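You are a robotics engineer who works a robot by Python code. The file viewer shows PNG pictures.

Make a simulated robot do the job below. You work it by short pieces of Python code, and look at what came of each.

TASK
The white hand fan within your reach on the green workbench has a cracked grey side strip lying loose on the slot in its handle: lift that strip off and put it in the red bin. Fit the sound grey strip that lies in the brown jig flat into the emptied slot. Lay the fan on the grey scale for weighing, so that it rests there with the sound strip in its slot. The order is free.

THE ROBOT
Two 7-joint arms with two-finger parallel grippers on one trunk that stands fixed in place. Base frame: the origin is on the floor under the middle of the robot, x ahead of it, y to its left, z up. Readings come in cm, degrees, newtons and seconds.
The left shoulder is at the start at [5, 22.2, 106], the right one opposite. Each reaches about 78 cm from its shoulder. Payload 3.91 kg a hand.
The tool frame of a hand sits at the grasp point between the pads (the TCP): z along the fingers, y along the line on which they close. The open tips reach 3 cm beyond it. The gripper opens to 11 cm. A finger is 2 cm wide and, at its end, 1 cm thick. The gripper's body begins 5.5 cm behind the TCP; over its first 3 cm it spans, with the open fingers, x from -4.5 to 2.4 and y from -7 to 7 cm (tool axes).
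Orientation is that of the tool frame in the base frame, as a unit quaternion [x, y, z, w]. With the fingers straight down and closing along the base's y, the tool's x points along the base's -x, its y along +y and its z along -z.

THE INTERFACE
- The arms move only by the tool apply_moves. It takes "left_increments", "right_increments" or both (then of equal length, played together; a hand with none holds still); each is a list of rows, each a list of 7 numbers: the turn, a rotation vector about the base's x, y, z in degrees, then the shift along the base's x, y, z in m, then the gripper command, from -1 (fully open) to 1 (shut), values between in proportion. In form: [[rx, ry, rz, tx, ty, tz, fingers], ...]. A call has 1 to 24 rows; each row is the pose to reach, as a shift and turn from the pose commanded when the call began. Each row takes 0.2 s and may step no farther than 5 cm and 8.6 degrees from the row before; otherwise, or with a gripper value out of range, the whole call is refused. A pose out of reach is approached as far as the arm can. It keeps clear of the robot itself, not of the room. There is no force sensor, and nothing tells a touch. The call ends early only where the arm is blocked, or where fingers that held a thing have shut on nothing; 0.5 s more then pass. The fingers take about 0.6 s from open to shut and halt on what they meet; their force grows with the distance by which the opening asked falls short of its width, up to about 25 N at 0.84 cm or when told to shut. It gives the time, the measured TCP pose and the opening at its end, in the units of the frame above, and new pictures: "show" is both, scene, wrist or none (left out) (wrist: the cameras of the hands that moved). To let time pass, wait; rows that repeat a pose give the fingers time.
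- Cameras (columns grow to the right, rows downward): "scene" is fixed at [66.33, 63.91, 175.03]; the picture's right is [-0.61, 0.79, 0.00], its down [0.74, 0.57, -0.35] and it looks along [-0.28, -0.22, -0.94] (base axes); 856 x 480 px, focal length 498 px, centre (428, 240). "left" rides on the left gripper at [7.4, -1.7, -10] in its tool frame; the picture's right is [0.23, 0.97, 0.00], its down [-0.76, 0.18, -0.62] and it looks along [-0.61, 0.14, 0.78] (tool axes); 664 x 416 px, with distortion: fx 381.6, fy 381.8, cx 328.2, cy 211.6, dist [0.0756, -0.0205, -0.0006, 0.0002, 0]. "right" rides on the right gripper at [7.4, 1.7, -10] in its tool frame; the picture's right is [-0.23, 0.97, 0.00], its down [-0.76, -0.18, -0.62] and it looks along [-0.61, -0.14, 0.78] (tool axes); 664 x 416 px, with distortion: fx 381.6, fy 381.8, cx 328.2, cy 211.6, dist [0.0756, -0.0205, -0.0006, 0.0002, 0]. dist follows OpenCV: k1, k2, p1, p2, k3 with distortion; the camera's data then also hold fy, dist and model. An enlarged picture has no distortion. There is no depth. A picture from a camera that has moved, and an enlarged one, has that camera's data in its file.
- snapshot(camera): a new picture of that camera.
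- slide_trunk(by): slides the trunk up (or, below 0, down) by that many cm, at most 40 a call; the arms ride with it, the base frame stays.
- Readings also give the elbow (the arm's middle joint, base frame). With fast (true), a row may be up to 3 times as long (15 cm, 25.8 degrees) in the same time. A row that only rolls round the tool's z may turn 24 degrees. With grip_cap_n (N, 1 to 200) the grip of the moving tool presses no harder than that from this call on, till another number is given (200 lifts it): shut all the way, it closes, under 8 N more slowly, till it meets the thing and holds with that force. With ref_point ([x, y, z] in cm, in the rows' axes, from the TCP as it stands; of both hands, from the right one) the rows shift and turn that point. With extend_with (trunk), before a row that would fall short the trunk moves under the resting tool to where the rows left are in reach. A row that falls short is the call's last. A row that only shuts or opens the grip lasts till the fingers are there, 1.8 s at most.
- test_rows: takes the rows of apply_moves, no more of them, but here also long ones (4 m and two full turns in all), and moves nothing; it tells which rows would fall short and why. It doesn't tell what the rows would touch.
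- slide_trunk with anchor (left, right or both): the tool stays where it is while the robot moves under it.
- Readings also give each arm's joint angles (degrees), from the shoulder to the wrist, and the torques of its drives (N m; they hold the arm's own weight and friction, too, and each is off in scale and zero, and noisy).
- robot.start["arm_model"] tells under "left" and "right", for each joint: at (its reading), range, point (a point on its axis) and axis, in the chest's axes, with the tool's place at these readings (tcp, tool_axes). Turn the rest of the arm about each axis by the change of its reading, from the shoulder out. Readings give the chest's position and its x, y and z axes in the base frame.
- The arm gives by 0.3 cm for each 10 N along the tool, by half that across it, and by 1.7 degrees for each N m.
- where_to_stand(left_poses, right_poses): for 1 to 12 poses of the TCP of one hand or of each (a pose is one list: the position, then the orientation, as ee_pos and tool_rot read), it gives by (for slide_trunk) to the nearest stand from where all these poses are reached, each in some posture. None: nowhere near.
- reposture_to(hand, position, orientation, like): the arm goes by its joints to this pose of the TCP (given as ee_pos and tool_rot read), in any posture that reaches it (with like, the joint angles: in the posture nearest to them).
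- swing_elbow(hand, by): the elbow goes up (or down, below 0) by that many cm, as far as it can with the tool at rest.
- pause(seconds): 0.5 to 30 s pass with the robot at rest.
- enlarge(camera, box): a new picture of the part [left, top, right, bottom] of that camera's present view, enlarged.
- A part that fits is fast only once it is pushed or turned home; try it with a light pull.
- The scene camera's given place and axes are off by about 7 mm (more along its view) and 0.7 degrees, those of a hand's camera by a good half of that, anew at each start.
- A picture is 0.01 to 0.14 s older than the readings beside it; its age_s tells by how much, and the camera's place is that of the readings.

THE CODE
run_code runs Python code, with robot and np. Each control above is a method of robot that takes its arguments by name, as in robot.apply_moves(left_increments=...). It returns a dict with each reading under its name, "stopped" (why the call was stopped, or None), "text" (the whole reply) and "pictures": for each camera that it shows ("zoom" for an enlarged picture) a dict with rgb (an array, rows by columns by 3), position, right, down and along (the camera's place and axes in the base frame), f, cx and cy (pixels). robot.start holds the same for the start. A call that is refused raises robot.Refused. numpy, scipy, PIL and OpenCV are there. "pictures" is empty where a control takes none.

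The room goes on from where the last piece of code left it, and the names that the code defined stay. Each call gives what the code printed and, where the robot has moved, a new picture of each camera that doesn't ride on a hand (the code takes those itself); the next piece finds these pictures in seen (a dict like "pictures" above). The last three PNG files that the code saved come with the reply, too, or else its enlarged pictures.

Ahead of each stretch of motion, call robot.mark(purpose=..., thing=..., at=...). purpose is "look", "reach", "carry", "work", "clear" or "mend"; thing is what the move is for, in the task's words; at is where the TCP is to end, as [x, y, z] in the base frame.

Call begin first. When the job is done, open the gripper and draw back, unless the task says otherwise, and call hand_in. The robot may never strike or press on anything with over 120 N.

Request:
begin()

```text
The code runs in /workdir/runs/start0.
time_s: 0.0
left_ee_pos: [26.07, 34.33, 104.27]
left_tool_rot: [0.0, 1.0, 0.0, -0.001]
left_grip_width: 11.02
left_joint angles: [22.3, 110.6, 7.0, 126.7, -56.0, 101.1, -142.8]
left_joint torques: [3.14, 10.13, 3.29, -4.42, 0.05, -0.04, -0.11]
left_elbow: [2.99, 49.92, 116.68]
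right_ee_pos: [33.71, 5.53, 106.46]
right_tool_rot: [0.0, 1.0, 0.001, 0.0]
right_grip_width: 10.99
right_joint angles: [117.2, 4.7, -82.3, 89.7, -62.6, 99.1, -91.0]
right_joint torques: [12.41, 1.95, 4.55, -2.04, 0.02, -0.06, 0.02]
right_elbow: [31.66, -22.82, 119.81]
trunk travel left (down, up): [-30.2, 18.0]
chest position: [0.03, 0.09, 106.01]
chest axes: [[1.0, 0.0, 0.0], [0.0, 1.0, 0.0], [0.0, 0.0, 1.0]]
at 0 s; pictures: scene
```

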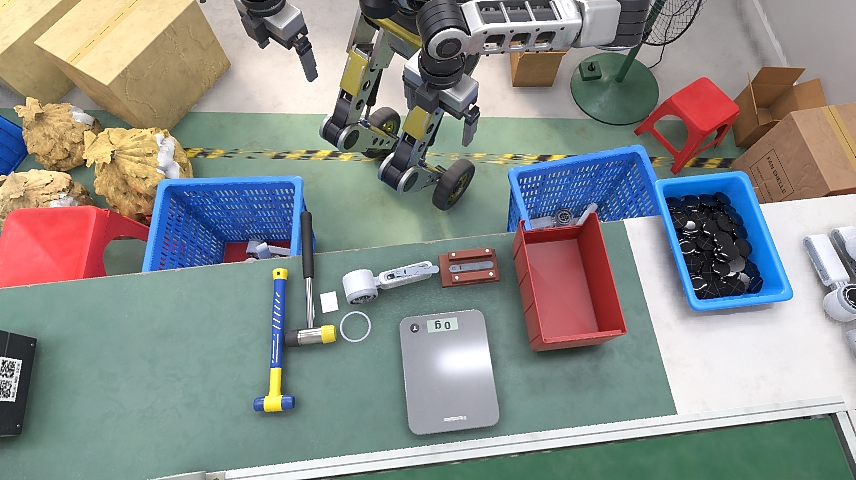

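```python
from PIL import Image
print(robot.start.keys())
print(robot.start['arm_model'])
p=robot.start['pictures']['scene']
print({k:v for k,v in p.items() if k!='rgb'})
z1=robot.enlarge(camera='scene',box=[330,230,510,330])
z2=robot.enlarge(camera='scene',box=[370,245,450,300])
z3=robot.enlarge(camera='scene',box=[430,240,510,295])
print(z1['text'])
print({k:v for k,v in z1['pictures']['zoom'].items() if k!='rgb'})
```

```text
dict_keys(['stopped', 'text', 'time_s', 'left_ee_pos', 'left_tool_rot', 'left_grip_width', 'left_joint angles', 'left_joint torques', 'left_elbow', 'right_ee_pos', 'right_tool_rot', 'right_grip_width', 'right_joint angles', 'right_joint torques', 'right_elbow', 'trunk travel left (down, up)', 'chest position', 'chest axes', 'pictures', 'arm_model'])
{'left': {'at': [22.35, 110.56, 7.0, 126.67, -55.98, 101.14, -142.78], 'range': [[-66.0, 170.0], [-23.0, 147.0], [-147.0, 147.0], [2.0, 144.0], [-164.0, 164.0], [-115.0, 115.0], [-172.0, 172.0]], 'point': [[5.0, 15.78, 0.0], [5.0, 22.22, 0.0], [3.81, 30.58, 2.9], [2.77, 50.0, 10.63], [10.81, 45.98, 13.51], [26.11, 34.36, 17.3], [26.11, 34.36, 11.8]], 'axis': [[0.0, -1.0, 0.0], [0.9249, 0.0, 0.3802], [0.1336, -0.9363, -0.3249], [0.4661, 0.3486, -0.8132], [-0.7813, 0.5935, -0.1933], [0.6049, 0.7963, 0.0], [-0.0002, 0.0001, 1.0]], 'slides': [False, False, False, False, False, False, False], 'tcp': [26.11, 34.36, -1.7], 'tool_axes': [[-1.0, 0.0, -0.0002], [0.0, 1.0, -0.0001], [0.0002, -0.0001, -1.0]]}, 'right': {'at': [117.19, 4.75, -82.29, 89.68, -62.62, 99.09, -90.96], 'range': [[-66.0, 170.0], [-23.0, 147.0], [-147.0, 147.0], [2.0, 144.0], [-164.0, 164.0], [-115.0, 115.0], [-172.0, 172.0]], 'point': [[5.0, -15.78, 0.0], [5.0, -22.22, 0.0], [12.91, -22.96, 4.07], [31.4, -22.71, 13.86], [33.33, -13.79,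 16.24], [33.66, 5.54, 19.36], [33.66, 5.55, 13.86]], 'axis': [[0.0, -1.0, 0.0], [0.4569, 0.0, -0.8895], [0.8865, -0.0828, 0.4553], [-0.4626, -0.1336, 0.8764], [0.0167, 0.9871, 0.1593], [-0.9999, 0.017, -0.0006], [0.0006, 0.0014, -1.0]], 'slides': [False, False, False, False, False, False, False], 'tcp': [33.67, 5.57, 0.36], 'tool_axes': [[-1.0, 0.0002, -0.0006], [0.0002, 1.0, 0.0014], [0.0006, 0.0014, -1.0]]}}
{'position': array([ 66.33,  63.91, 175.03]), 'right': array([-0.6123,  0.7907,  0.    ]), 'down': array([ 0.74  ,  0.5731, -0.3521]), 'along': array([-0.2784, -0.2156, -0.936 ]), 'f': 498.2, 'cx': 428.0, 'cy': 240.0, 'age_s': 0.095}
4.76 times; it has an f, cx and cy of its own
{'position': array([ 66.33,  63.91, 175.03]), 'right': array([-0.6123,  0.7907,  0.    ]), 'down': array([ 0.74  ,  0.5731, -0.3521]), 'along': array([-0.2784, -0.2156, -0.936 ]), 'f': 2369.0, 'cx': 466.0, 'cy': 49.8, 'age_s': 0.095}
at 0 s; pictures: 002_zoom.png, 003_zoom.png, 004_zoom.png
```

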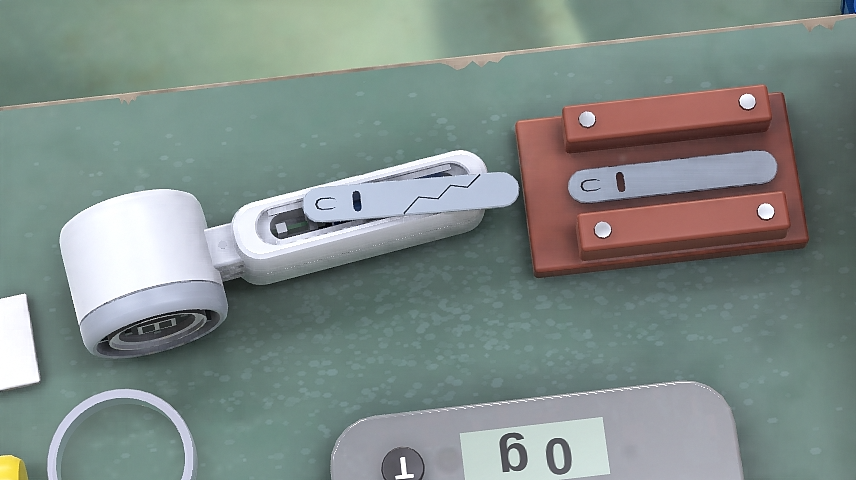

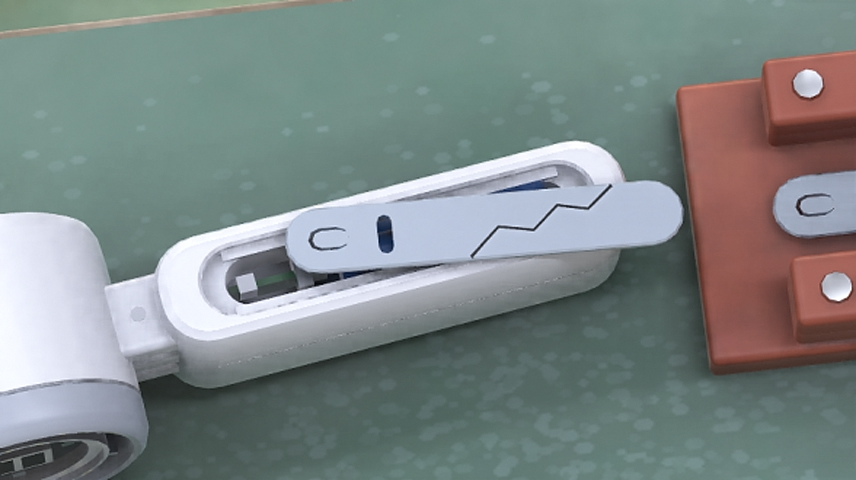

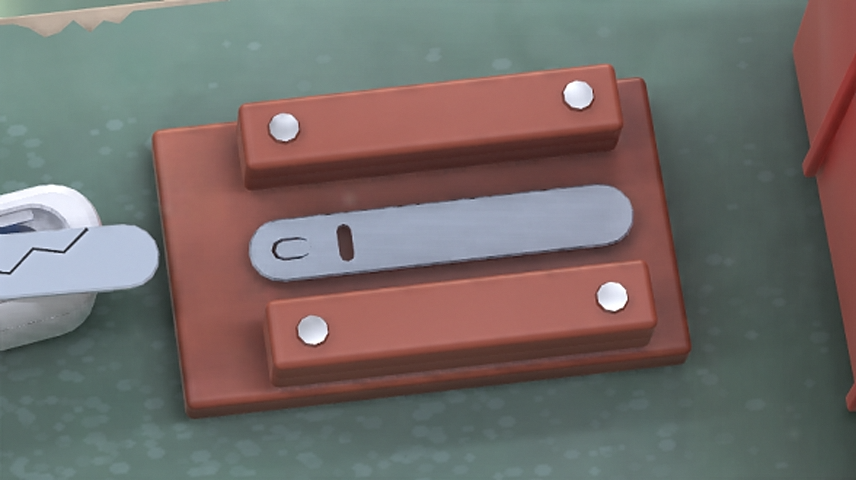

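```python
import cv2
def save(p,name): Image.fromarray(p['rgb']).save(name)
L0=robot.snapshot(camera='left')['pictures']['left']
R0=robot.snapshot(camera='right')['pictures']['right']
for p in (L0,R0): print({k:v for k,v in p.items() if k!='rgb'})
save(L0,'L0.png');save(R0,'R0.png')
S0=robot.start['pictures']['scene']
Z1=z1['pictures']['zoom'];Z2=z2['pictures']['zoom'];Z3=z3['pictures']['zoom']
```

```text
{'position': array([ 18.74,  32.6 , 114.37]), 'right': array([-2.262e-01,  9.740e-01, -8.000e-04]), 'down': array([0.761 , 0.1773, 0.6241]), 'along': array([ 0.608 ,  0.1406, -0.7814]), 'f': 381.6, 'cx': 328.2, 'cy': 211.6, 'fy': 381.8, 'dist': array([ 0.0756, -0.0205, -0.0006,  0.0002,  0.    ]), 'model': 'radial', 'age_s': 0.043}
{'position': array([ 26.3 ,   7.17, 116.42]), 'right': array([0.2265, 0.974 , 0.0014]), 'down': array([ 0.761 , -0.1778,  0.6239]), 'along': array([ 0.6079, -0.1402, -0.7815]), 'f': 381.6, 'cx': 328.2, 'cy': 211.6, 'fy': 381.8, 'dist': array([ 0.0756, -0.0205, -0.0006,  0.0002,  0.    ]), 'model': 'radial', 'age_s': 0.043}
at 0 s; pictures: L0.png, R0.png
```

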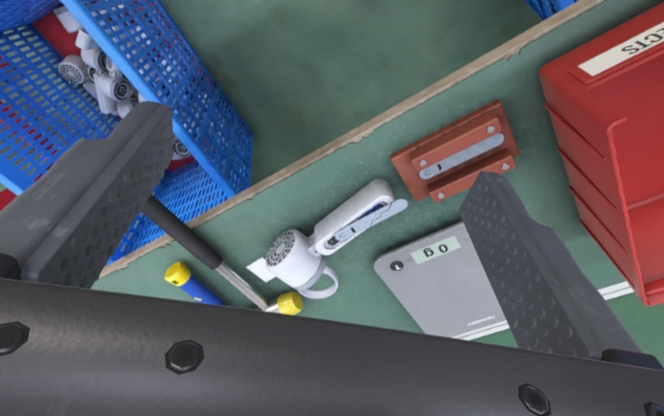

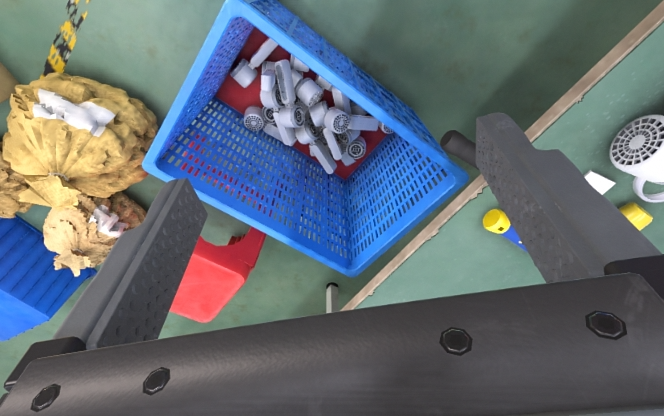

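```python
LZ1=robot.enlarge(camera='left',box=[250,150,430,300])['pictures']['zoom']
LZ2=robot.enlarge(camera='left',box=[380,90,530,210])['pictures']['zoom']
LZ3=robot.enlarge(camera='left',box=[305,170,415,260])['pictures']['zoom']
for p in (LZ1,LZ2,LZ3): print(p['rgb'].shape,{k:v for k,v in p.items() if k!='rgb'})
```

```text
(415, 664, 3) {'position': array([ 18.74,  32.6 , 114.37]), 'right': array([-2.262e-01,  9.740e-01, -8.000e-04]), 'down': array([0.761 , 0.1773, 0.6241]), 'along': array([ 0.608 ,  0.1406, -0.7814]), 'f': 1060.2, 'cx': 299.5, 'cy': 170.4, 'age_s': 0.043}
(415, 664, 3) {'position': array([ 18.74,  32.6 , 114.37]), 'right': array([-2.262e-01,  9.740e-01, -8.000e-04]), 'down': array([0.761 , 0.1773, 0.6241]), 'along': array([ 0.608 ,  0.1406, -0.7814]), 'f': 1331.6, 'cx': -103.1, 'cy': 420.2, 'age_s': 0.043}
(415, 664, 3) {'position': array([ 18.74,  32.6 , 114.37]), 'right': array([-2.262e-01,  9.740e-01, -8.000e-04]), 'down': array([0.761 , 0.1773, 0.6241]), 'along': array([ 0.608 ,  0.1406, -0.7814]), 'f': 1764.4, 'cx': 185.5, 'cy': 191.7, 'age_s': 0.043}
at 0 s; pictures: 007_zoom.png, 008_zoom.png, 009_zoom.png
```

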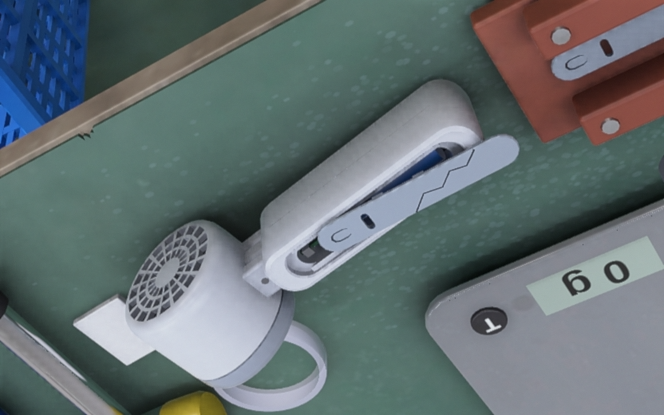

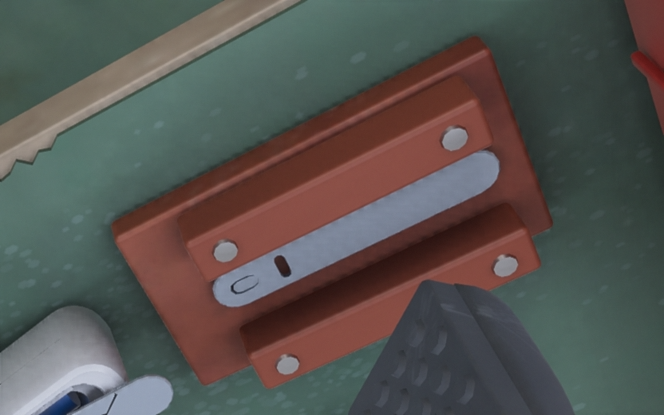

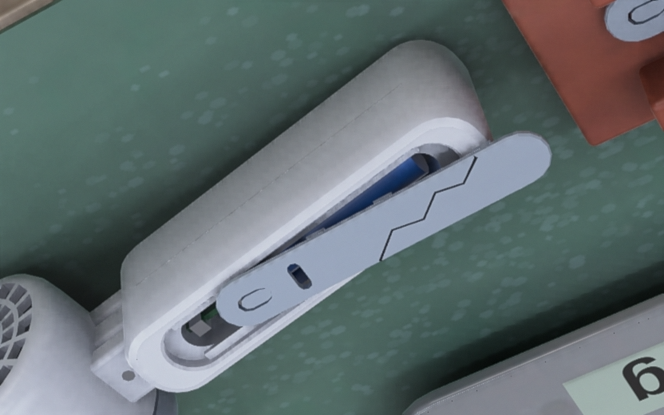

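```python
from scipy.spatial.transform import Rotation as Rot
np.set_printoptions(precision=2,suppress=True)
def ray(p,uv):
    u,v=uv
    if 'dist' in p:
        K=np.array([[p['f'],0,p['cx']],[0,p['fy'],p['cy']],[0,0,1]])
        x,y=cv2.undistortPoints(np.array([[[u,v]]],float),K,np.array(p['dist']))[0,0]
    else:
        x=(u-p['cx'])/p['f'];y=(v-p['cy'])/p['f']
    d=np.array(p['along'])+x*np.array(p['right'])+y*np.array(p['down'])
    return np.array(p['position'],float),d/np.linalg.norm(d)
def tri(*obs):
    A=np.zeros((3,3));b=np.zeros(3);rs=[ray(p,uv) for p,uv in obs]
    for o,d in rs:
        M=np.eye(3)-np.outer(d,d);A+=M;b+=M@o
    X=np.linalg.solve(A,b)
    return X,[round(float(np.linalg.norm(np.cross(X-o,d))),2) for o,d in rs]
def onz(p,uv,z):
    o,d=ray(p,uv);return o+d*(z-o[2])/d[2]
def proj(p,X):
    v=np.array(X,float)-p['position'];x=v@p['right']/(v@p['along']);y=v@p['down']/(v@p['along'])
    if 'dist' in p:
        k1,k2,p1,p2,k3=p['dist'];r2=x*x+y*y;s=1+k1*r2+k2*r2*r2
        x,y=x*s+2*p1*x*y+p2*(r2+2*x*x),y*s+p1*(r2+2*y*y)+2*p2*x*y
        return np.array([p['cx']+p['f']*x,p['cy']+p['fy']*y])
    return np.array([p['cx']+p['f']*x,p['cy']+p['f']*y])
pairs={
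'screwA':((Z3,(284,127)),(LZ2,(226,251))),
'screwB':((Z3,(578,95)),(LZ2,(455,139))),
'screwC':((Z3,(313,330)),(LZ2,(288,365))),
'screwD':((Z3,(612,297)),(LZ2,(505,266))),
'sound hole':((Z3,(345,243)),(LZ2,(283,266))),
'sound U tip':((Z3,(273,250)),(LZ2,(232,289))),
'sound end L':((Z3,(249,252)),(LZ2,(214,297))),
'sound end R':((Z3,(633,212)),(LZ2,(498,164))),
'crack hole':((Z2,(385,234)),(LZ3,(300,276))),
'crack a':((Z2,(472,257)),(LZ3,(381,261))),
'crack b':((Z2,(612,185)),(LZ3,(476,156))),
'crack c':((Z2,(498,227)),(LZ3,(391,231))),
'crack endR':((Z2,(683,211)),(LZ3,(549,148))),
'crack endL':((Z2,(286,242)),(LZ3,(218,311))),
'hinge':((Z2,(138,314)),(LZ3,(128,376))),
'T':((Z1,(403,467)),(LZ1,(489,321))),
'jig corner top':((Z3,(154,133)),(LZ2,(115,237))),
'jig corner top2':((Z3,(645,79)),(LZ2,(489,50))),
'jig corner top3':((Z3,(188,405)),(LZ2,(204,384))),
'paper':((Z1,(27,294)),(LZ1,(117,296))),
}
for k,v in pairs.items(): print(k,*tri(*v))
```

```text
screwA [37.27 47.59 79.01] [0.31, 0.31]
screwB [32.33 52.65 78.84] [0.2, 0.2]
screwC [40.83 51.11 79.16] [0.27, 0.27]
screwD [35.9  56.15 78.98] [0.17, 0.17]
sound hole [38.22 50.22 77.47] [0.27, 0.27]
sound U tip [39.41 48.96 77.48] [0.3, 0.3]
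sound end L [39.81 48.52 77.5 ] [0.33, 0.33]
sound end R [33.39 55.19 77.33] [0.2, 0.2]
crack hole [46.56 42.39 80.91] [0.4, 0.4]
crack a [45.76 44.27 80.75] [0.38, 0.38]
crack b [42.37 45.67 80.3 ] [0.37, 0.37]
crack c [44.83 44.27 80.65] [0.39, 0.39]
crack endR [41.84 47.34 80.17] [0.34, 0.34]
crack endL [48.1  40.7  80.98] [0.45, 0.45]
hinge [51.34 39.02 80.53] [0.45, 0.45]
T [53.7  50.51 78.35] [0.29, 0.29]
jig corner top [38.67 44.82 76.93] [0.37, 0.37]
jig corner top2 [30.27 53.43 76.72] [0.21, 0.21]
jig corner top3 [43.52 49.62 77.17] [0.27, 0.27]
paper [57.5  32.78 76.9 ] [0.54, 0.54]
at 0 s; pictures: none, as the robot has not moved
```

```python
LZ4=robot.enlarge(camera='left',box=[400,135,470,205])['pictures']['zoom']
LZ5=robot.enlarge(camera='left',box=[460,105,530,175])['pictures']['zoom']
LZ6=robot.enlarge(camera='left',box=[90,80,220,200])['pictures']['zoom']
```

```text
at 0 s; pictures: 010_zoom.png, 011_zoom.png, 012_zoom.png
```

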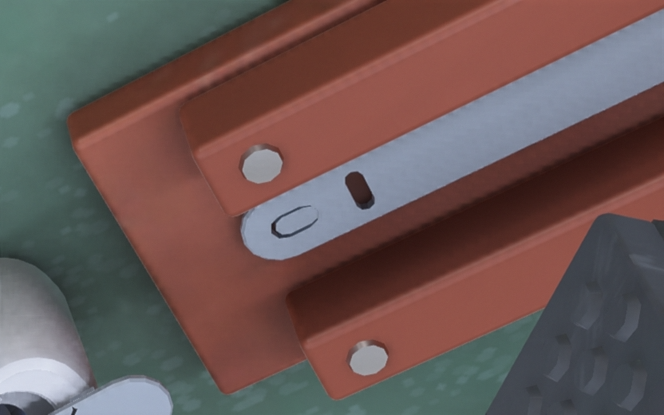

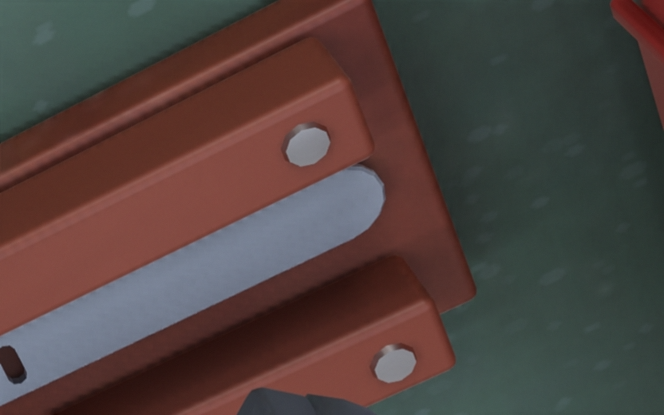

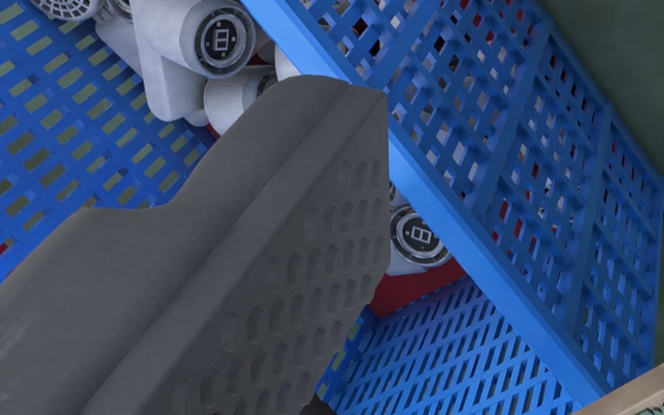

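```python
Z4=robot.enlarge(camera='scene',box=[370,295,530,445])['pictures']['zoom']
Z5=robot.enlarge(camera='scene',box=[490,200,650,360])['pictures']['zoom']
Z6=robot.enlarge(camera='scene',box=[305,255,405,350])['pictures']['zoom']
```

```text
at 0 s; pictures: 013_zoom.png, 014_zoom.png, 015_zoom.png
```

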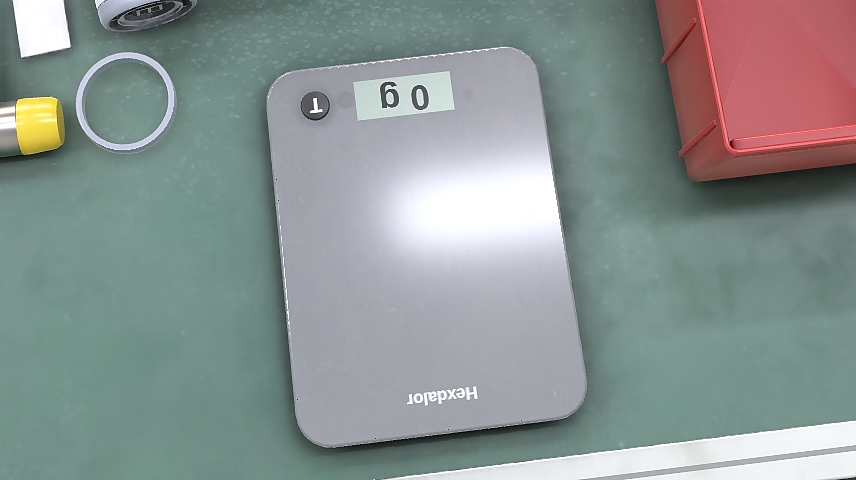

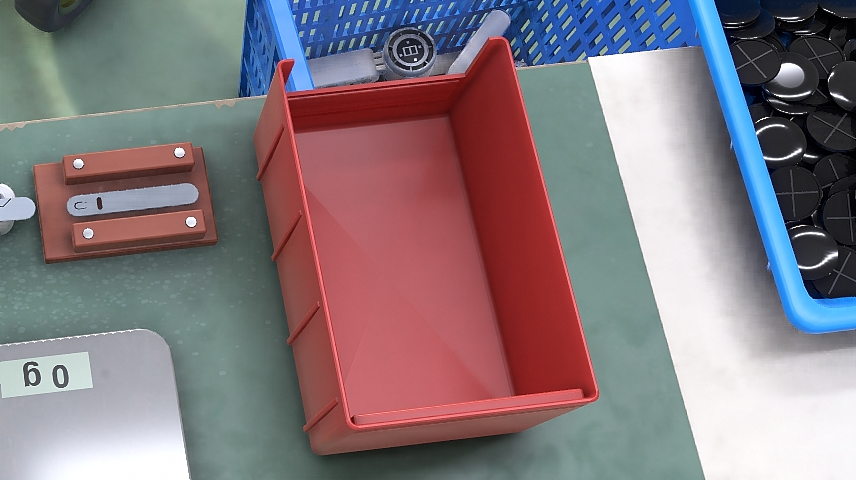

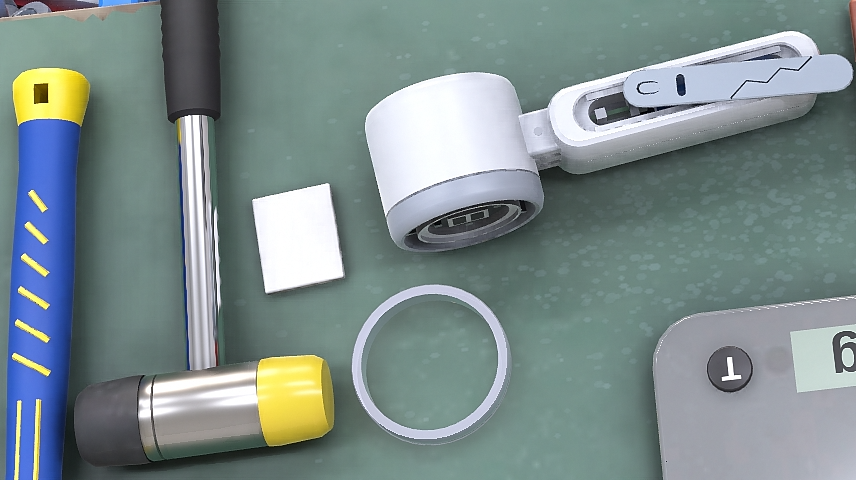

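```python
F1=robot.enlarge(camera='left',box=[125,90,205,175])['pictures']['zoom']
F2=robot.enlarge(camera='left',box=[445,160,525,245])['pictures']['zoom']
def crop(p,box,s=3,name=None,gamma=1.0,marks=None,step=20):
    x0,y0,x1,y1=box
    a=p['rgb'][y0:y1,x0:x1].astype(float)/255
    a=(a**gamma*255).astype(np.uint8)
    a=cv2.resize(a,None,fx=s,fy=s,interpolation=cv2.INTER_CUBIC)
    for x in range((x0//step+1)*step,x1,step):
        X=int((x-x0+.5)*s);cv2.line(a,(X,0),(X,8),(255,255,0),1);cv2.putText(a,str(x),(X-12,20),0,.35,(255,255,0),1)
    for y in range((y0//step+1)*step,y1,step):
        Y=int((y-y0+.5)*s);cv2.line(a,(0,Y),(8,Y),(255,255,0),1);cv2.putText(a,str(y),(10,Y+4),0,.35,(255,255,0),1)
    if marks is not None:
        for m in marks:
            cv2.circle(a,(int(round((m[0]-x0+.5)*s-.5)),int(round((m[1]-y0+.5)*s-.5))),1,(255,0,0),-1)
    if name: Image.fromarray(a).save(name)
    return a
crop(F1,[0,0,664,415],2,'a.png',.6);crop(F2,[0,0,664,415],2,'b.png',.6)
st=robot.start
print(st['left_ee_pos'],st['left_tool_rot'],st['left_grip_width'])
```

```text
[26.07, 34.33, 104.27] [0.0, 1.0, 0.0, -0.001] 11.02
at 0 s; pictures: a.png, b.png
```

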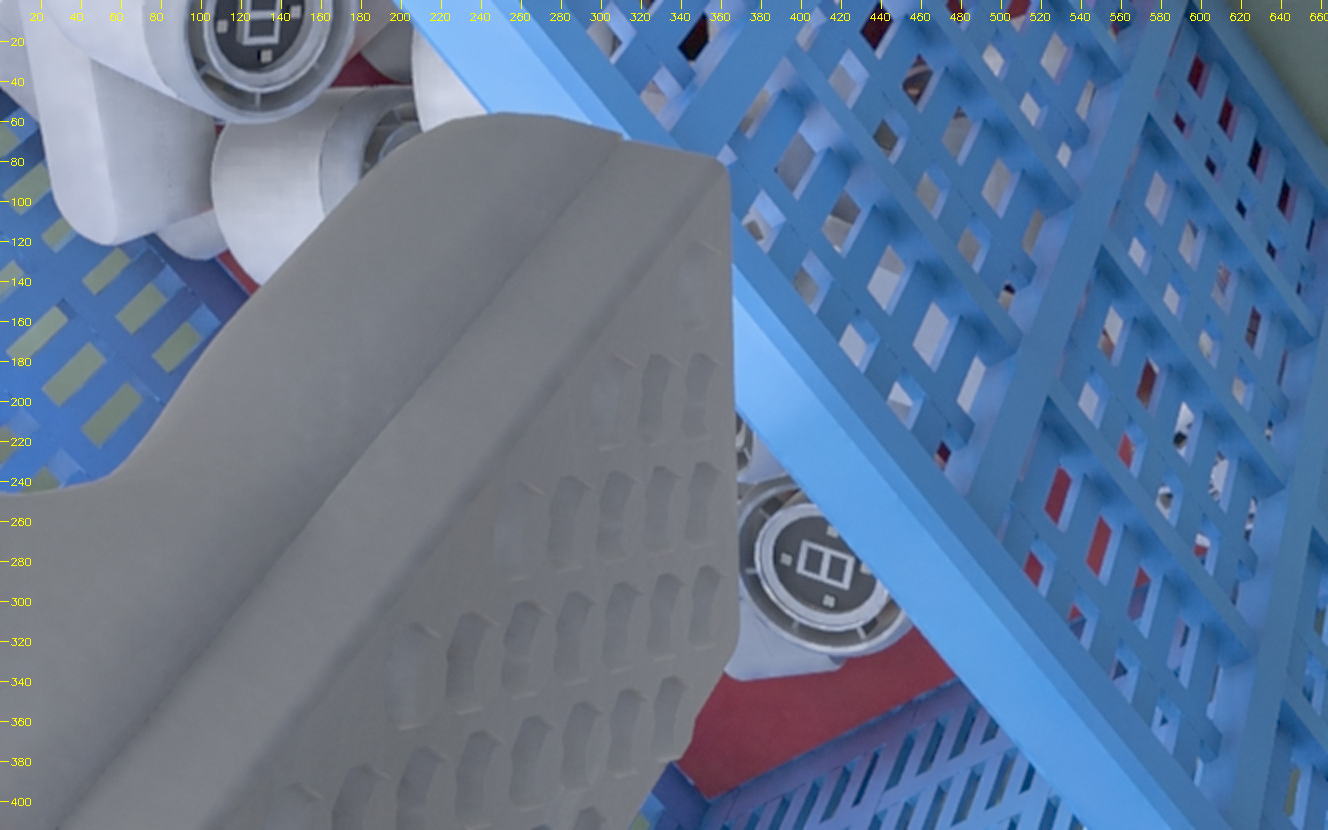

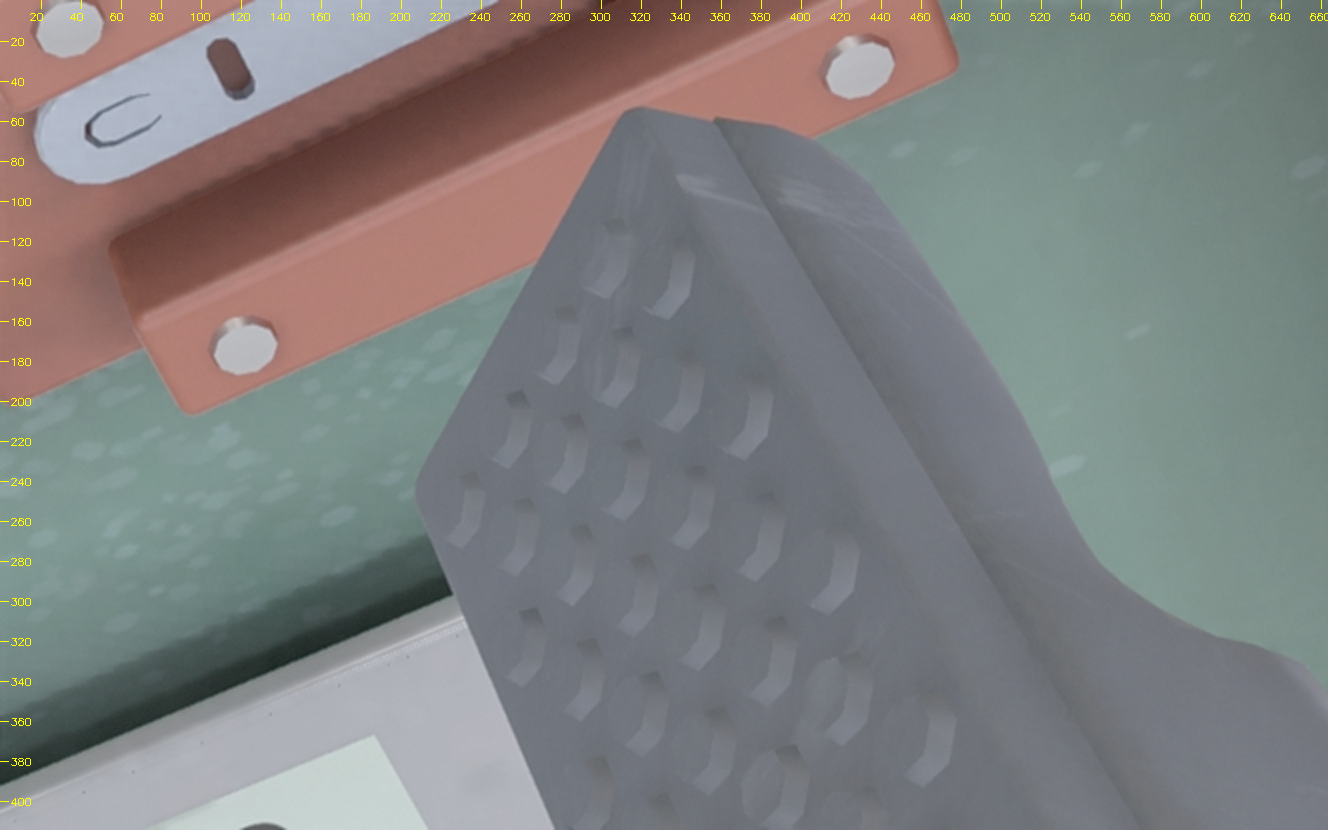

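```python
from scipy.optimize import least_squares
def pose(r,h='left'): return np.array(r[h+'_ee_pos'],float),Rot.from_quat(r[h+'_tool_rot'])
P0,Q0=pose(st)
def totool(p,P,Q):
    q=dict(p);q['position']=Q.inv().apply(p['position']-P)
    for k in ('right','down','along'): q[k]=Q.inv().apply(p[k])
    return q
t1=totool(F1,P0,Q0);t2=totool(F2,P0,Q0)
np.set_printoptions(precision=3,suppress=True)
print(t1['position'],t1['right'],t1['down'],t1['along'])
def ony(p,uv,y):
    o,d=ray(p,uv);return o+d*(y-o[1])/d[1]
fobs=[(t1,(364.5,79),-5.5,1),(t1,(370,323),-5.5,-1),(t2,(314,51),5.5,1),(t2,(205,243),5.5,-1)]
for p,uv,y,s in fobs: print(ony(p,uv,y),onz(p,uv,3.0))
def adj(p,x):
    q=dict(p);q['position']=p['position']+x[:3];R=Rot.from_rotvec(np.radians(x[3:6]))
    for k in ('right','down','along'): q[k]=R.apply(p[k])
    return q
def res(x):
    r=[]
    for p,uv,y,s in fobs: r+=list((proj(adj(p,x),[s*x[6],y,3.0])-uv)/3)
    return r+list(x[:3]/.4)+list(x[3:6]/.4)
s=least_squares(res,[0,0,0,0,0,0,1.]);print(s.x,s.fun)
print('scale',[onz(Z4,uv,78) for uv in [(263,73),(535,44),(592,417),(298,450),(315,104),(357,121),(455,109)]])
print('bin base',[onz(Z5,uv,76.3) for uv in [(312,456),(452,115),(518,432)]])
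print('bin rim', tri((Z5,(282,61)),(L0,(610,125))))
for z in (86,88,90): print(z,[onz(Z5,uv,z) for uv in [(282,61),(505,38),(598,400),(348,430)]])
```

```text
[  7.35   -1.73  -10.085] [0.226 0.974 0.001] [-0.76   0.177 -0.626] [-0.61   0.141  0.78 ]
[ 1.141 -5.5    1.847] [ 0.542 -5.864  3.   ]
[-0.783 -5.5    1.856] [-1.562 -5.861  3.   ]
[1.089 5.5   2.005] [0.574 6.095 3.   ]
[-0.826  5.5    2.008] [-1.497  6.093  3.   ]
[-0.154  0.029  1.04  -0.089  0.085  0.156  0.96 ] [ 0.064  0.147  0.124 -0.31  -0.129 -0.247 -0.078  0.353 -0.386  0.073
  2.6   -0.223  0.214  0.389]
scale [array([53.947, 46.971, 78.   ]), array([42.243, 59.129, 78.   ]), array([57.858, 74.264, 78.   ]), array([69.499, 62.094, 78.   ]), array([53.489, 50.679, 78.   ]), array([52.739, 53.339, 78.   ]), array([48.505, 57.613, 78.   ])]
bin base [array([43.082, 71.424, 76.3  ]), array([17.194, 66.082, 76.3  ]), array([33.536, 81.225, 76.3  ])]
bin rim (array([26.659, 55.366, 88.205]), [0.11, 0.11])
86 [array([25.553, 55.212, 86.   ]), array([15.333, 65.763, 86.   ]), array([32.215, 82.312, 86.   ]), array([42.802, 71.528, 86.   ])]
88 [array([26.469, 55.408, 88.   ]), array([16.479, 65.721, 88.   ]), array([32.981, 81.899, 88.   ]), array([43.33 , 71.357, 88.   ])]
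90 [array([27.385, 55.603, 90.   ]), array([17.624, 65.68 , 90.   ]), array([33.748, 81.485, 90.   ]), array([43.859, 71.185, 90.   ])]
at 0 s; pictures: none, as the robot has not moved
```

```python
G1=robot.enlarge(camera='right',box=[145,165,225,250])['pictures']['zoom']
G2=robot.enlarge(camera='right',box=[450,100,530,185])['pictures']['zoom']
a=np.hstack([crop(G1,[150,0,500,415],2,None,.6),crop(G2,[150,0,500,415],2,None,.6)]);Image.fromarray(a).save('a.png')
H1=robot.enlarge(camera='scene',box=[390,40,500,160])['pictures']['zoom']
H2=robot.enlarge(camera='scene',box=[225,0,335,95])['pictures']['zoom']
PR,QR=pose(st,'right')
def tipm(p,P,Q): return [proj(p,P+Q.apply([x,y,z])) for x in (-1,1) for y in (-5.5,5.5) for z in (2,3)]
crop(H1,[150,0,700,480],2,'b.png',.8,marks=tipm(H1,P0,Q0));crop(H2,[150,0,700,480],2,'c.png',.8,marks=tipm(H2,PR,QR));
```

```text
at 0 s; pictures: a.png, b.png, c.png
```

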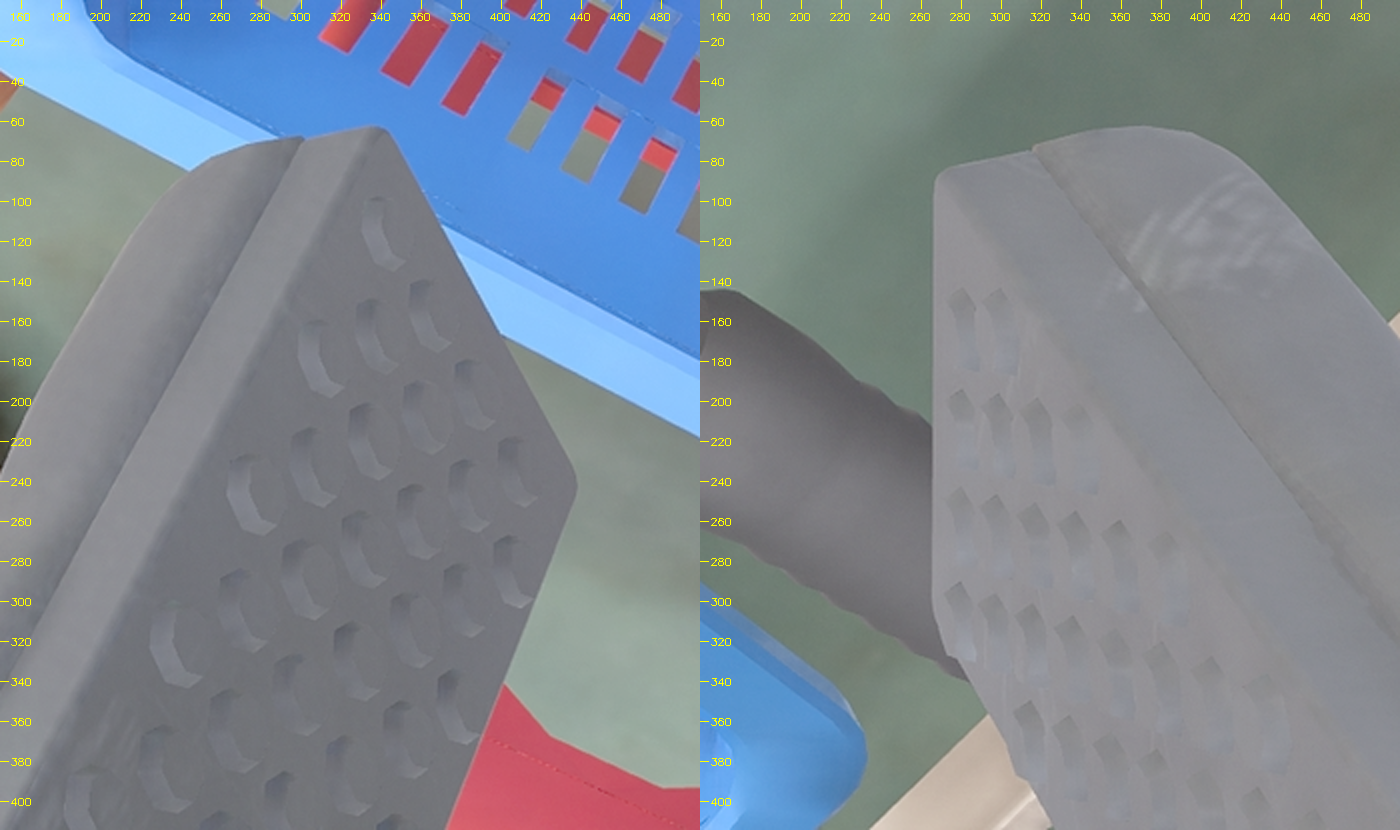

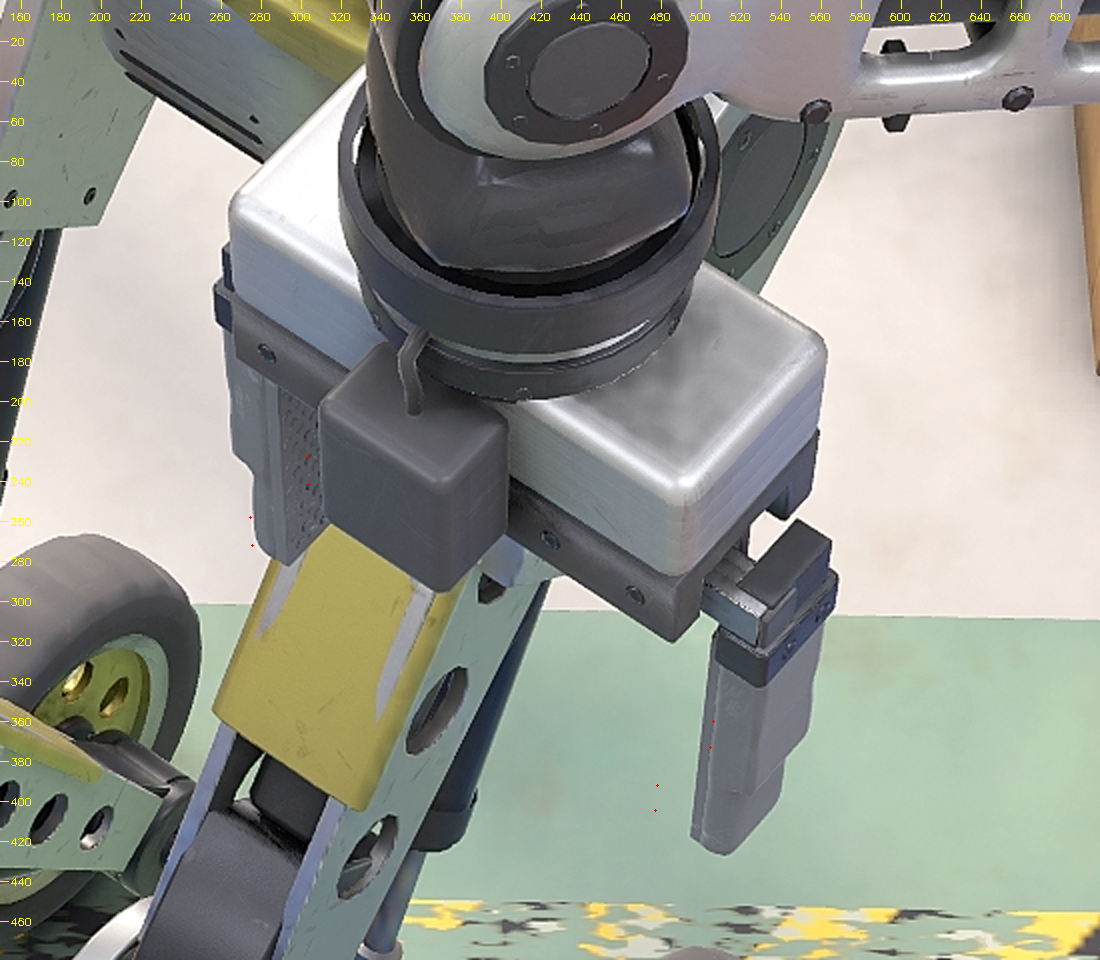

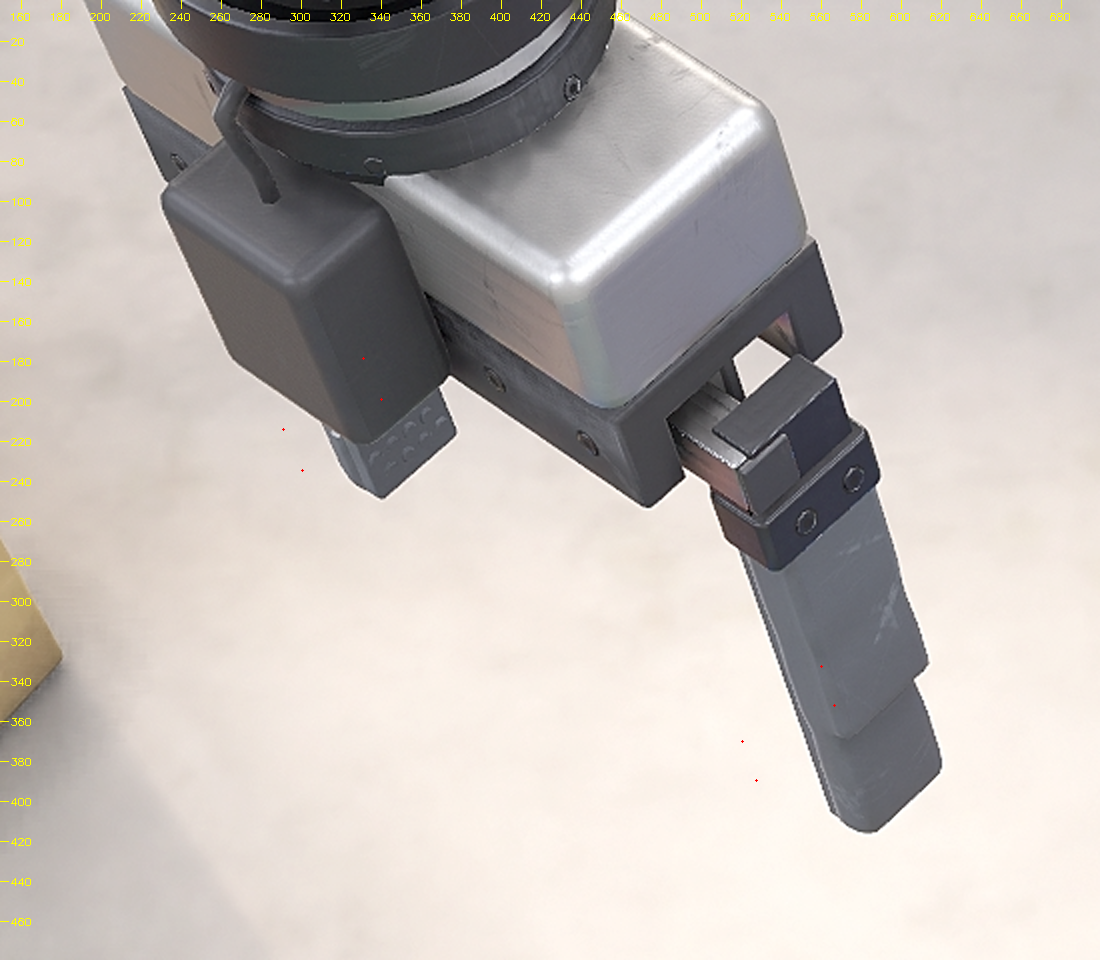

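```python
g1=totool(G1,PR,QR);g2=totool(G2,PR,QR)
for p,uv,y in [(g1,(342,61),-5.5),(g1,(440.5,240),-5.5),(g2,(267,84),5.5),(g2,(265,303),5.5)]: print(ony(p,uv,y))
QD=Rot.from_quat([0,1,0,0])
def Rz(a): return Rot.from_euler('z',a,degrees=True)
def Qy(yaw,lean=0,roll=0):
    # lean about tool y, roll about tool x
    return Rz(yaw)*QD*Rot.from_euler('y',lean,degrees=True)*Rot.from_euler('x',roll,degrees=True)
def row(P,Q,P1,Q1,g): return list(np.degrees((Q1*Q.inv()).as_rotvec()))+list((np.array(P1)-P)/100)+[g]
print(Qy(185,30).as_matrix())
for name,Pp,Qq in [('strip',[45,44,83],Qy(43.3)),('bin',[29,68,86],Qy(44)),('jig',[36.6,51.9,79.5],Qy(44)),('fan',[48,41.5,80],Qy(128,30)),('scale0',[57,61.5,82],Qy(185,0)),('scale25',[57,61.5,82],Qy(185,25)),('scale30',[57,61.5,82],Qy(185,30)),('scale35',[57,61.5,82],Qy(185,35))]:
    r=robot.where_to_stand(left_poses=[list(Pp)+list(Qq.as_quat())]);print(name,r['text'])
```

```text
[ 0.611 -5.5    2.468]
[-1.263 -5.5    2.467]
[0.263 5.5   3.148]
[-1.691  5.5    3.163]
[[ 0.863  0.087  0.498]
 [ 0.075 -0.996  0.044]
 [ 0.5    0.    -0.866]]
strip by: 0.0
bin by: 0.0
jig by: 0.0
fan by: 0.0
scale0 by: None
scale25 by: None
scale30 by: None
scale35 by: None
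at 0 s; pictures: scene
```

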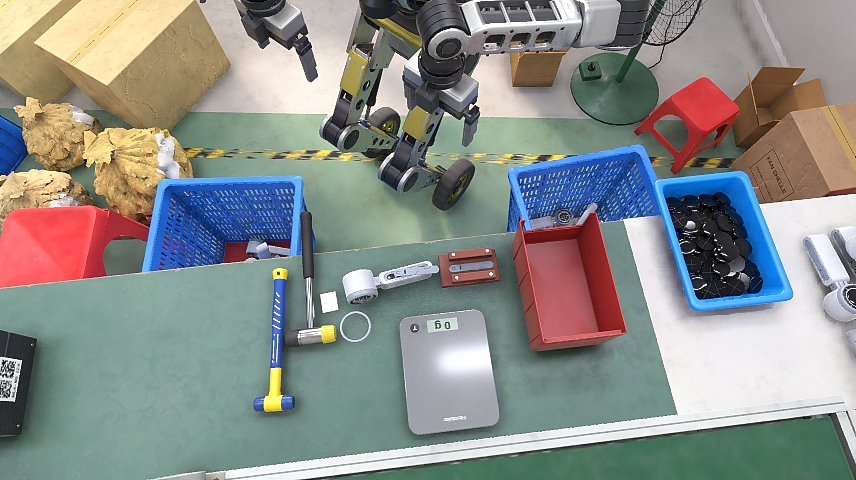

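```python
AM=st['arm_model']['left']
def fk(q,chest=np.array([0,0,106.])):
    R=Rot.identity();t=np.zeros(3);pts=[]
    for i in range(7):
        p=np.array(AM['point'][i]);a=np.array(AM['axis'][i]);a=a/np.linalg.norm(a)
        pts.append(R.apply(p)+t+chest)
        Ri=Rot.from_rotvec(a*np.radians(q[i]-AM['at'][i]))
        t=R.apply(p-Ri.apply(p))+t;R=R*Ri
    return R.apply(AM['tcp'])+t+chest,R*Rot.from_matrix(np.array(AM['tool_axes']).T),np.array(pts)
for j4 in (2,10,20,30,40,50):
    q=list(AM['at']);q[3]=j4;_,_,pts=fk(q);print(j4,np.linalg.norm(pts[5]-pts[1]))
for Pp in ([57,61.5,82],[55.5,60,82]):
  for yaw,lean in [(185,40),(185,45),(200,30),(200,35),(200,40),(215,30),(215,35),(215,40),(44,-30),(44,-35),(70,-35)]:
    Qq=Qy(yaw,lean);W=np.array(Pp)-19*Qq.apply([0,0,1])
    r=robot.where_to_stand(left_poses=[list(Pp)+list(Qq.as_quat())]);print(Pp,yaw,lean,round(np.linalg.norm(W-[5,22.2,106]),1),round(np.linalg.norm((W-[5,22.2,106])[:2]),1),r['text'])
```

```text
2 58.62870379866729
10 58.69370571455014
20 58.37304257436427
30 57.608244899516684
40 56.405138113358596
50 54.77288676279912
[57, 61.5, 82] 185 40 56.0 55.2 by: -10.0
[57, 61.5, 82] 185 45 55.3 54.3 by: -10.0
[57, 61.5, 82] 200 30 56.7 56.2 by: None
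[57, 61.5, 82] 200 35 55.5 54.9 by: -10.0
[57, 61.5, 82] 200 40 54.5 53.6 by: -10.0
[57, 61.5, 82] 215 30 56.2 55.7 by: -10.0
[57, 61.5, 82] 215 35 54.9 54.3 by: -10.0
[57, 61.5, 82] 215 40 53.8 53.0 by: -10.0
[57, 61.5, 82] 44 -30 56.3 55.8 by: None
[57, 61.5, 82] 44 -35 55.0 54.4 by: -10.0
[57, 61.5, 82] 70 -35 57.0 56.3 by: None
[55.5, 60, 82] 185 40 53.9 53.1 by: -10.0
[55.5, 60, 82] 185 45 53.2 52.1 by: -10.0
[55.5, 60, 82] 200 30 54.6 54.1 by: 0.0
[55.5, 60, 82] 200 35 53.4 52.7 by: -10.0
[55.5, 60, 82] 200 40 52.4 51.5 by: -10.0
[55.5, 60, 82] 215 30 54.1 53.6 by: 0.0
[55.5, 60, 82] 215 35 52.9 52.2 by: -10.0
[55.5, 60, 82] 215 40 51.7 50.9 by: -10.0
[55.5, 60, 82] 44 -30 54.2 53.7 by: 0.0
[55.5, 60, 82] 44 -35 53.0 52.3 by: -10.0
[55.5, 60, 82] 70 -35 54.9 54.3 by: -10.0
at 0 s; pictures: scene
```

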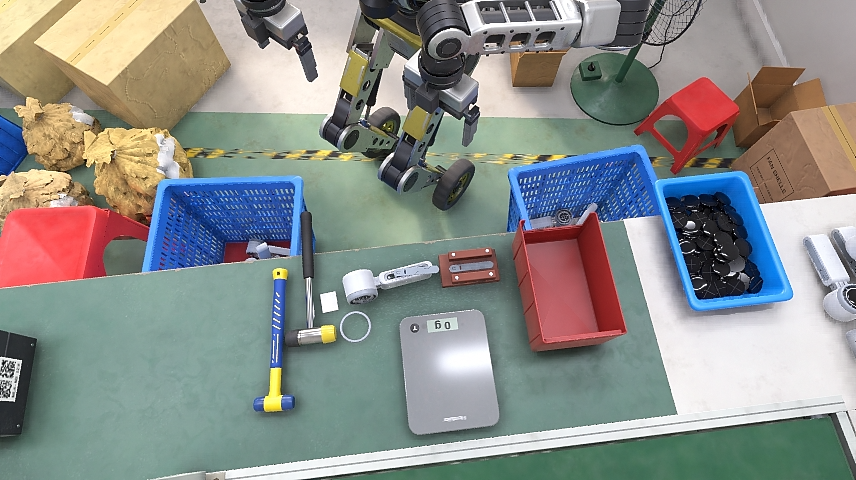

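```python
from scipy.spatial.transform import Slerp
from scipy.interpolate import PchipInterpolator
CP,CQ,CG=P0.copy(),QD,-1.0
def gw(w): return 1-2*w/11.0
def plan(wps,vmax=3.2,wmax=7.0,nmin=2,n=None):
    Ps=np.array([CP]+[np.array(w[0],float) for w in wps]);Qs=Rot.concatenate([CQ]+[w[1] for w in wps]);Gs=[CG]+[w[2] for w in wps]
    d=[max(np.linalg.norm(Ps[i+1]-Ps[i])/vmax,np.degrees((Qs[i+1]*Qs[i].inv()).magnitude())/wmax,.05) for i in range(len(wps))]
    s=np.r_[0,np.cumsum(d)];T=s[-1]
    if n is None: n=max(nmin,int(np.ceil(T+2)))
    v=np.array([min(1,(i+.8)/2.2,(n-i-.3)/2.4) for i in range(n)]);ss=np.minimum(np.cumsum(v)/v.sum()*T,T)
    f=PchipInterpolator(s,Ps);sl=Slerp(s,Qs)
    return [row(CP,CQ,f(x),sl(x),float(np.interp(x,s,Gs))) for x in ss]
def go(wps,cap=None,extra={},**kw):
    global CP,CQ,CG,last
    rows=[[float(x) for x in r] for r in plan(wps,**kw)]
    a=dict(extra)
    if cap: a['grip_cap_n']=cap
    r=robot.apply_moves(left_increments=rows,**a)
    CP,CQ,CG=np.array(wps[-1][0],float),wps[-1][1],wps[-1][2];last=r
    P,Q=pose(r)
    print('rows',len(rows),'stopped',r['stopped'],'P',P,'err',P-CP,'roterr',np.degrees((Q*CQ.inv()).as_rotvec()),'w',r['left_grip_width'],'\n q',r['left_joint angles'],'tau',r['left_joint torques'],'chest',r['chest position'])
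    return r
def test(wps,**kw):
    rows=[[float(x) for x in r] for r in plan(wps,**kw)];print(len(rows),robot.test_rows(left_increments=rows)['text'])
def snap(name=None):
    p=robot.snapshot(camera='left')['pictures']['left']
    if name: save(p,name)
    return p
def zoom(box,cam='left'): return robot.enlarge(camera=cam,box=[int(b) for b in box])['pictures']['zoom']
w=[([44.8,44.2,90],Qy(43.3),-1)]
test(w)
robot.mark(purpose='reach',thing='cracked grey side strip',at=[44.8,44.2,82.6])
go(w)
L1=snap('a.png')
```

```text
10 every row is in reach
rows 10 stopped None P [45.03 44.27 90.16] err [0.23 0.07 0.16] roterr [ 0.022  0.255 -0.016] w 11.02 
 q [-39.7, 125.2, 19.2, 85.2, -59.4, 69.1, -129.2] tau [10.25, 9.88, 3.68, -4.04, 0.03, 0.01, -0.06] chest [0.04, 0.08, 106.01]
at 2 s; pictures: scene, a.png
```

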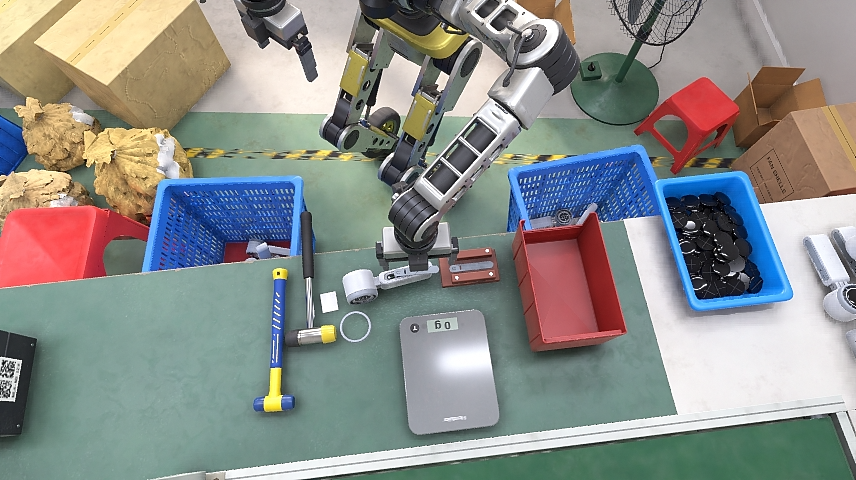

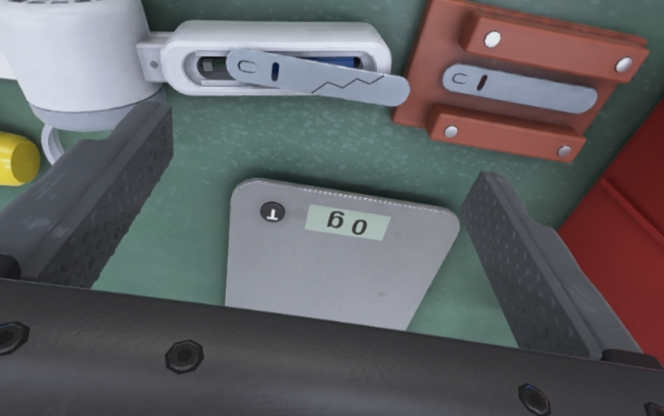

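```python
P1,Q1=pose(last)
A1=zoom([135,10,295,110]);A2=zoom([270,15,430,115]);A3=zoom([385,0,660,170])
crop(A1,[0,0,664,415],2,'a.png');crop(A2,[0,0,664,415],2,'b.png');crop(A3,[0,0,664,415],2,'c.png');
print(totool(A1,P1,Q1)['position'])
```

```text
[ 7.418 -1.759 -9.894]
at 2 s; pictures: a.png, b.png, c.png
```

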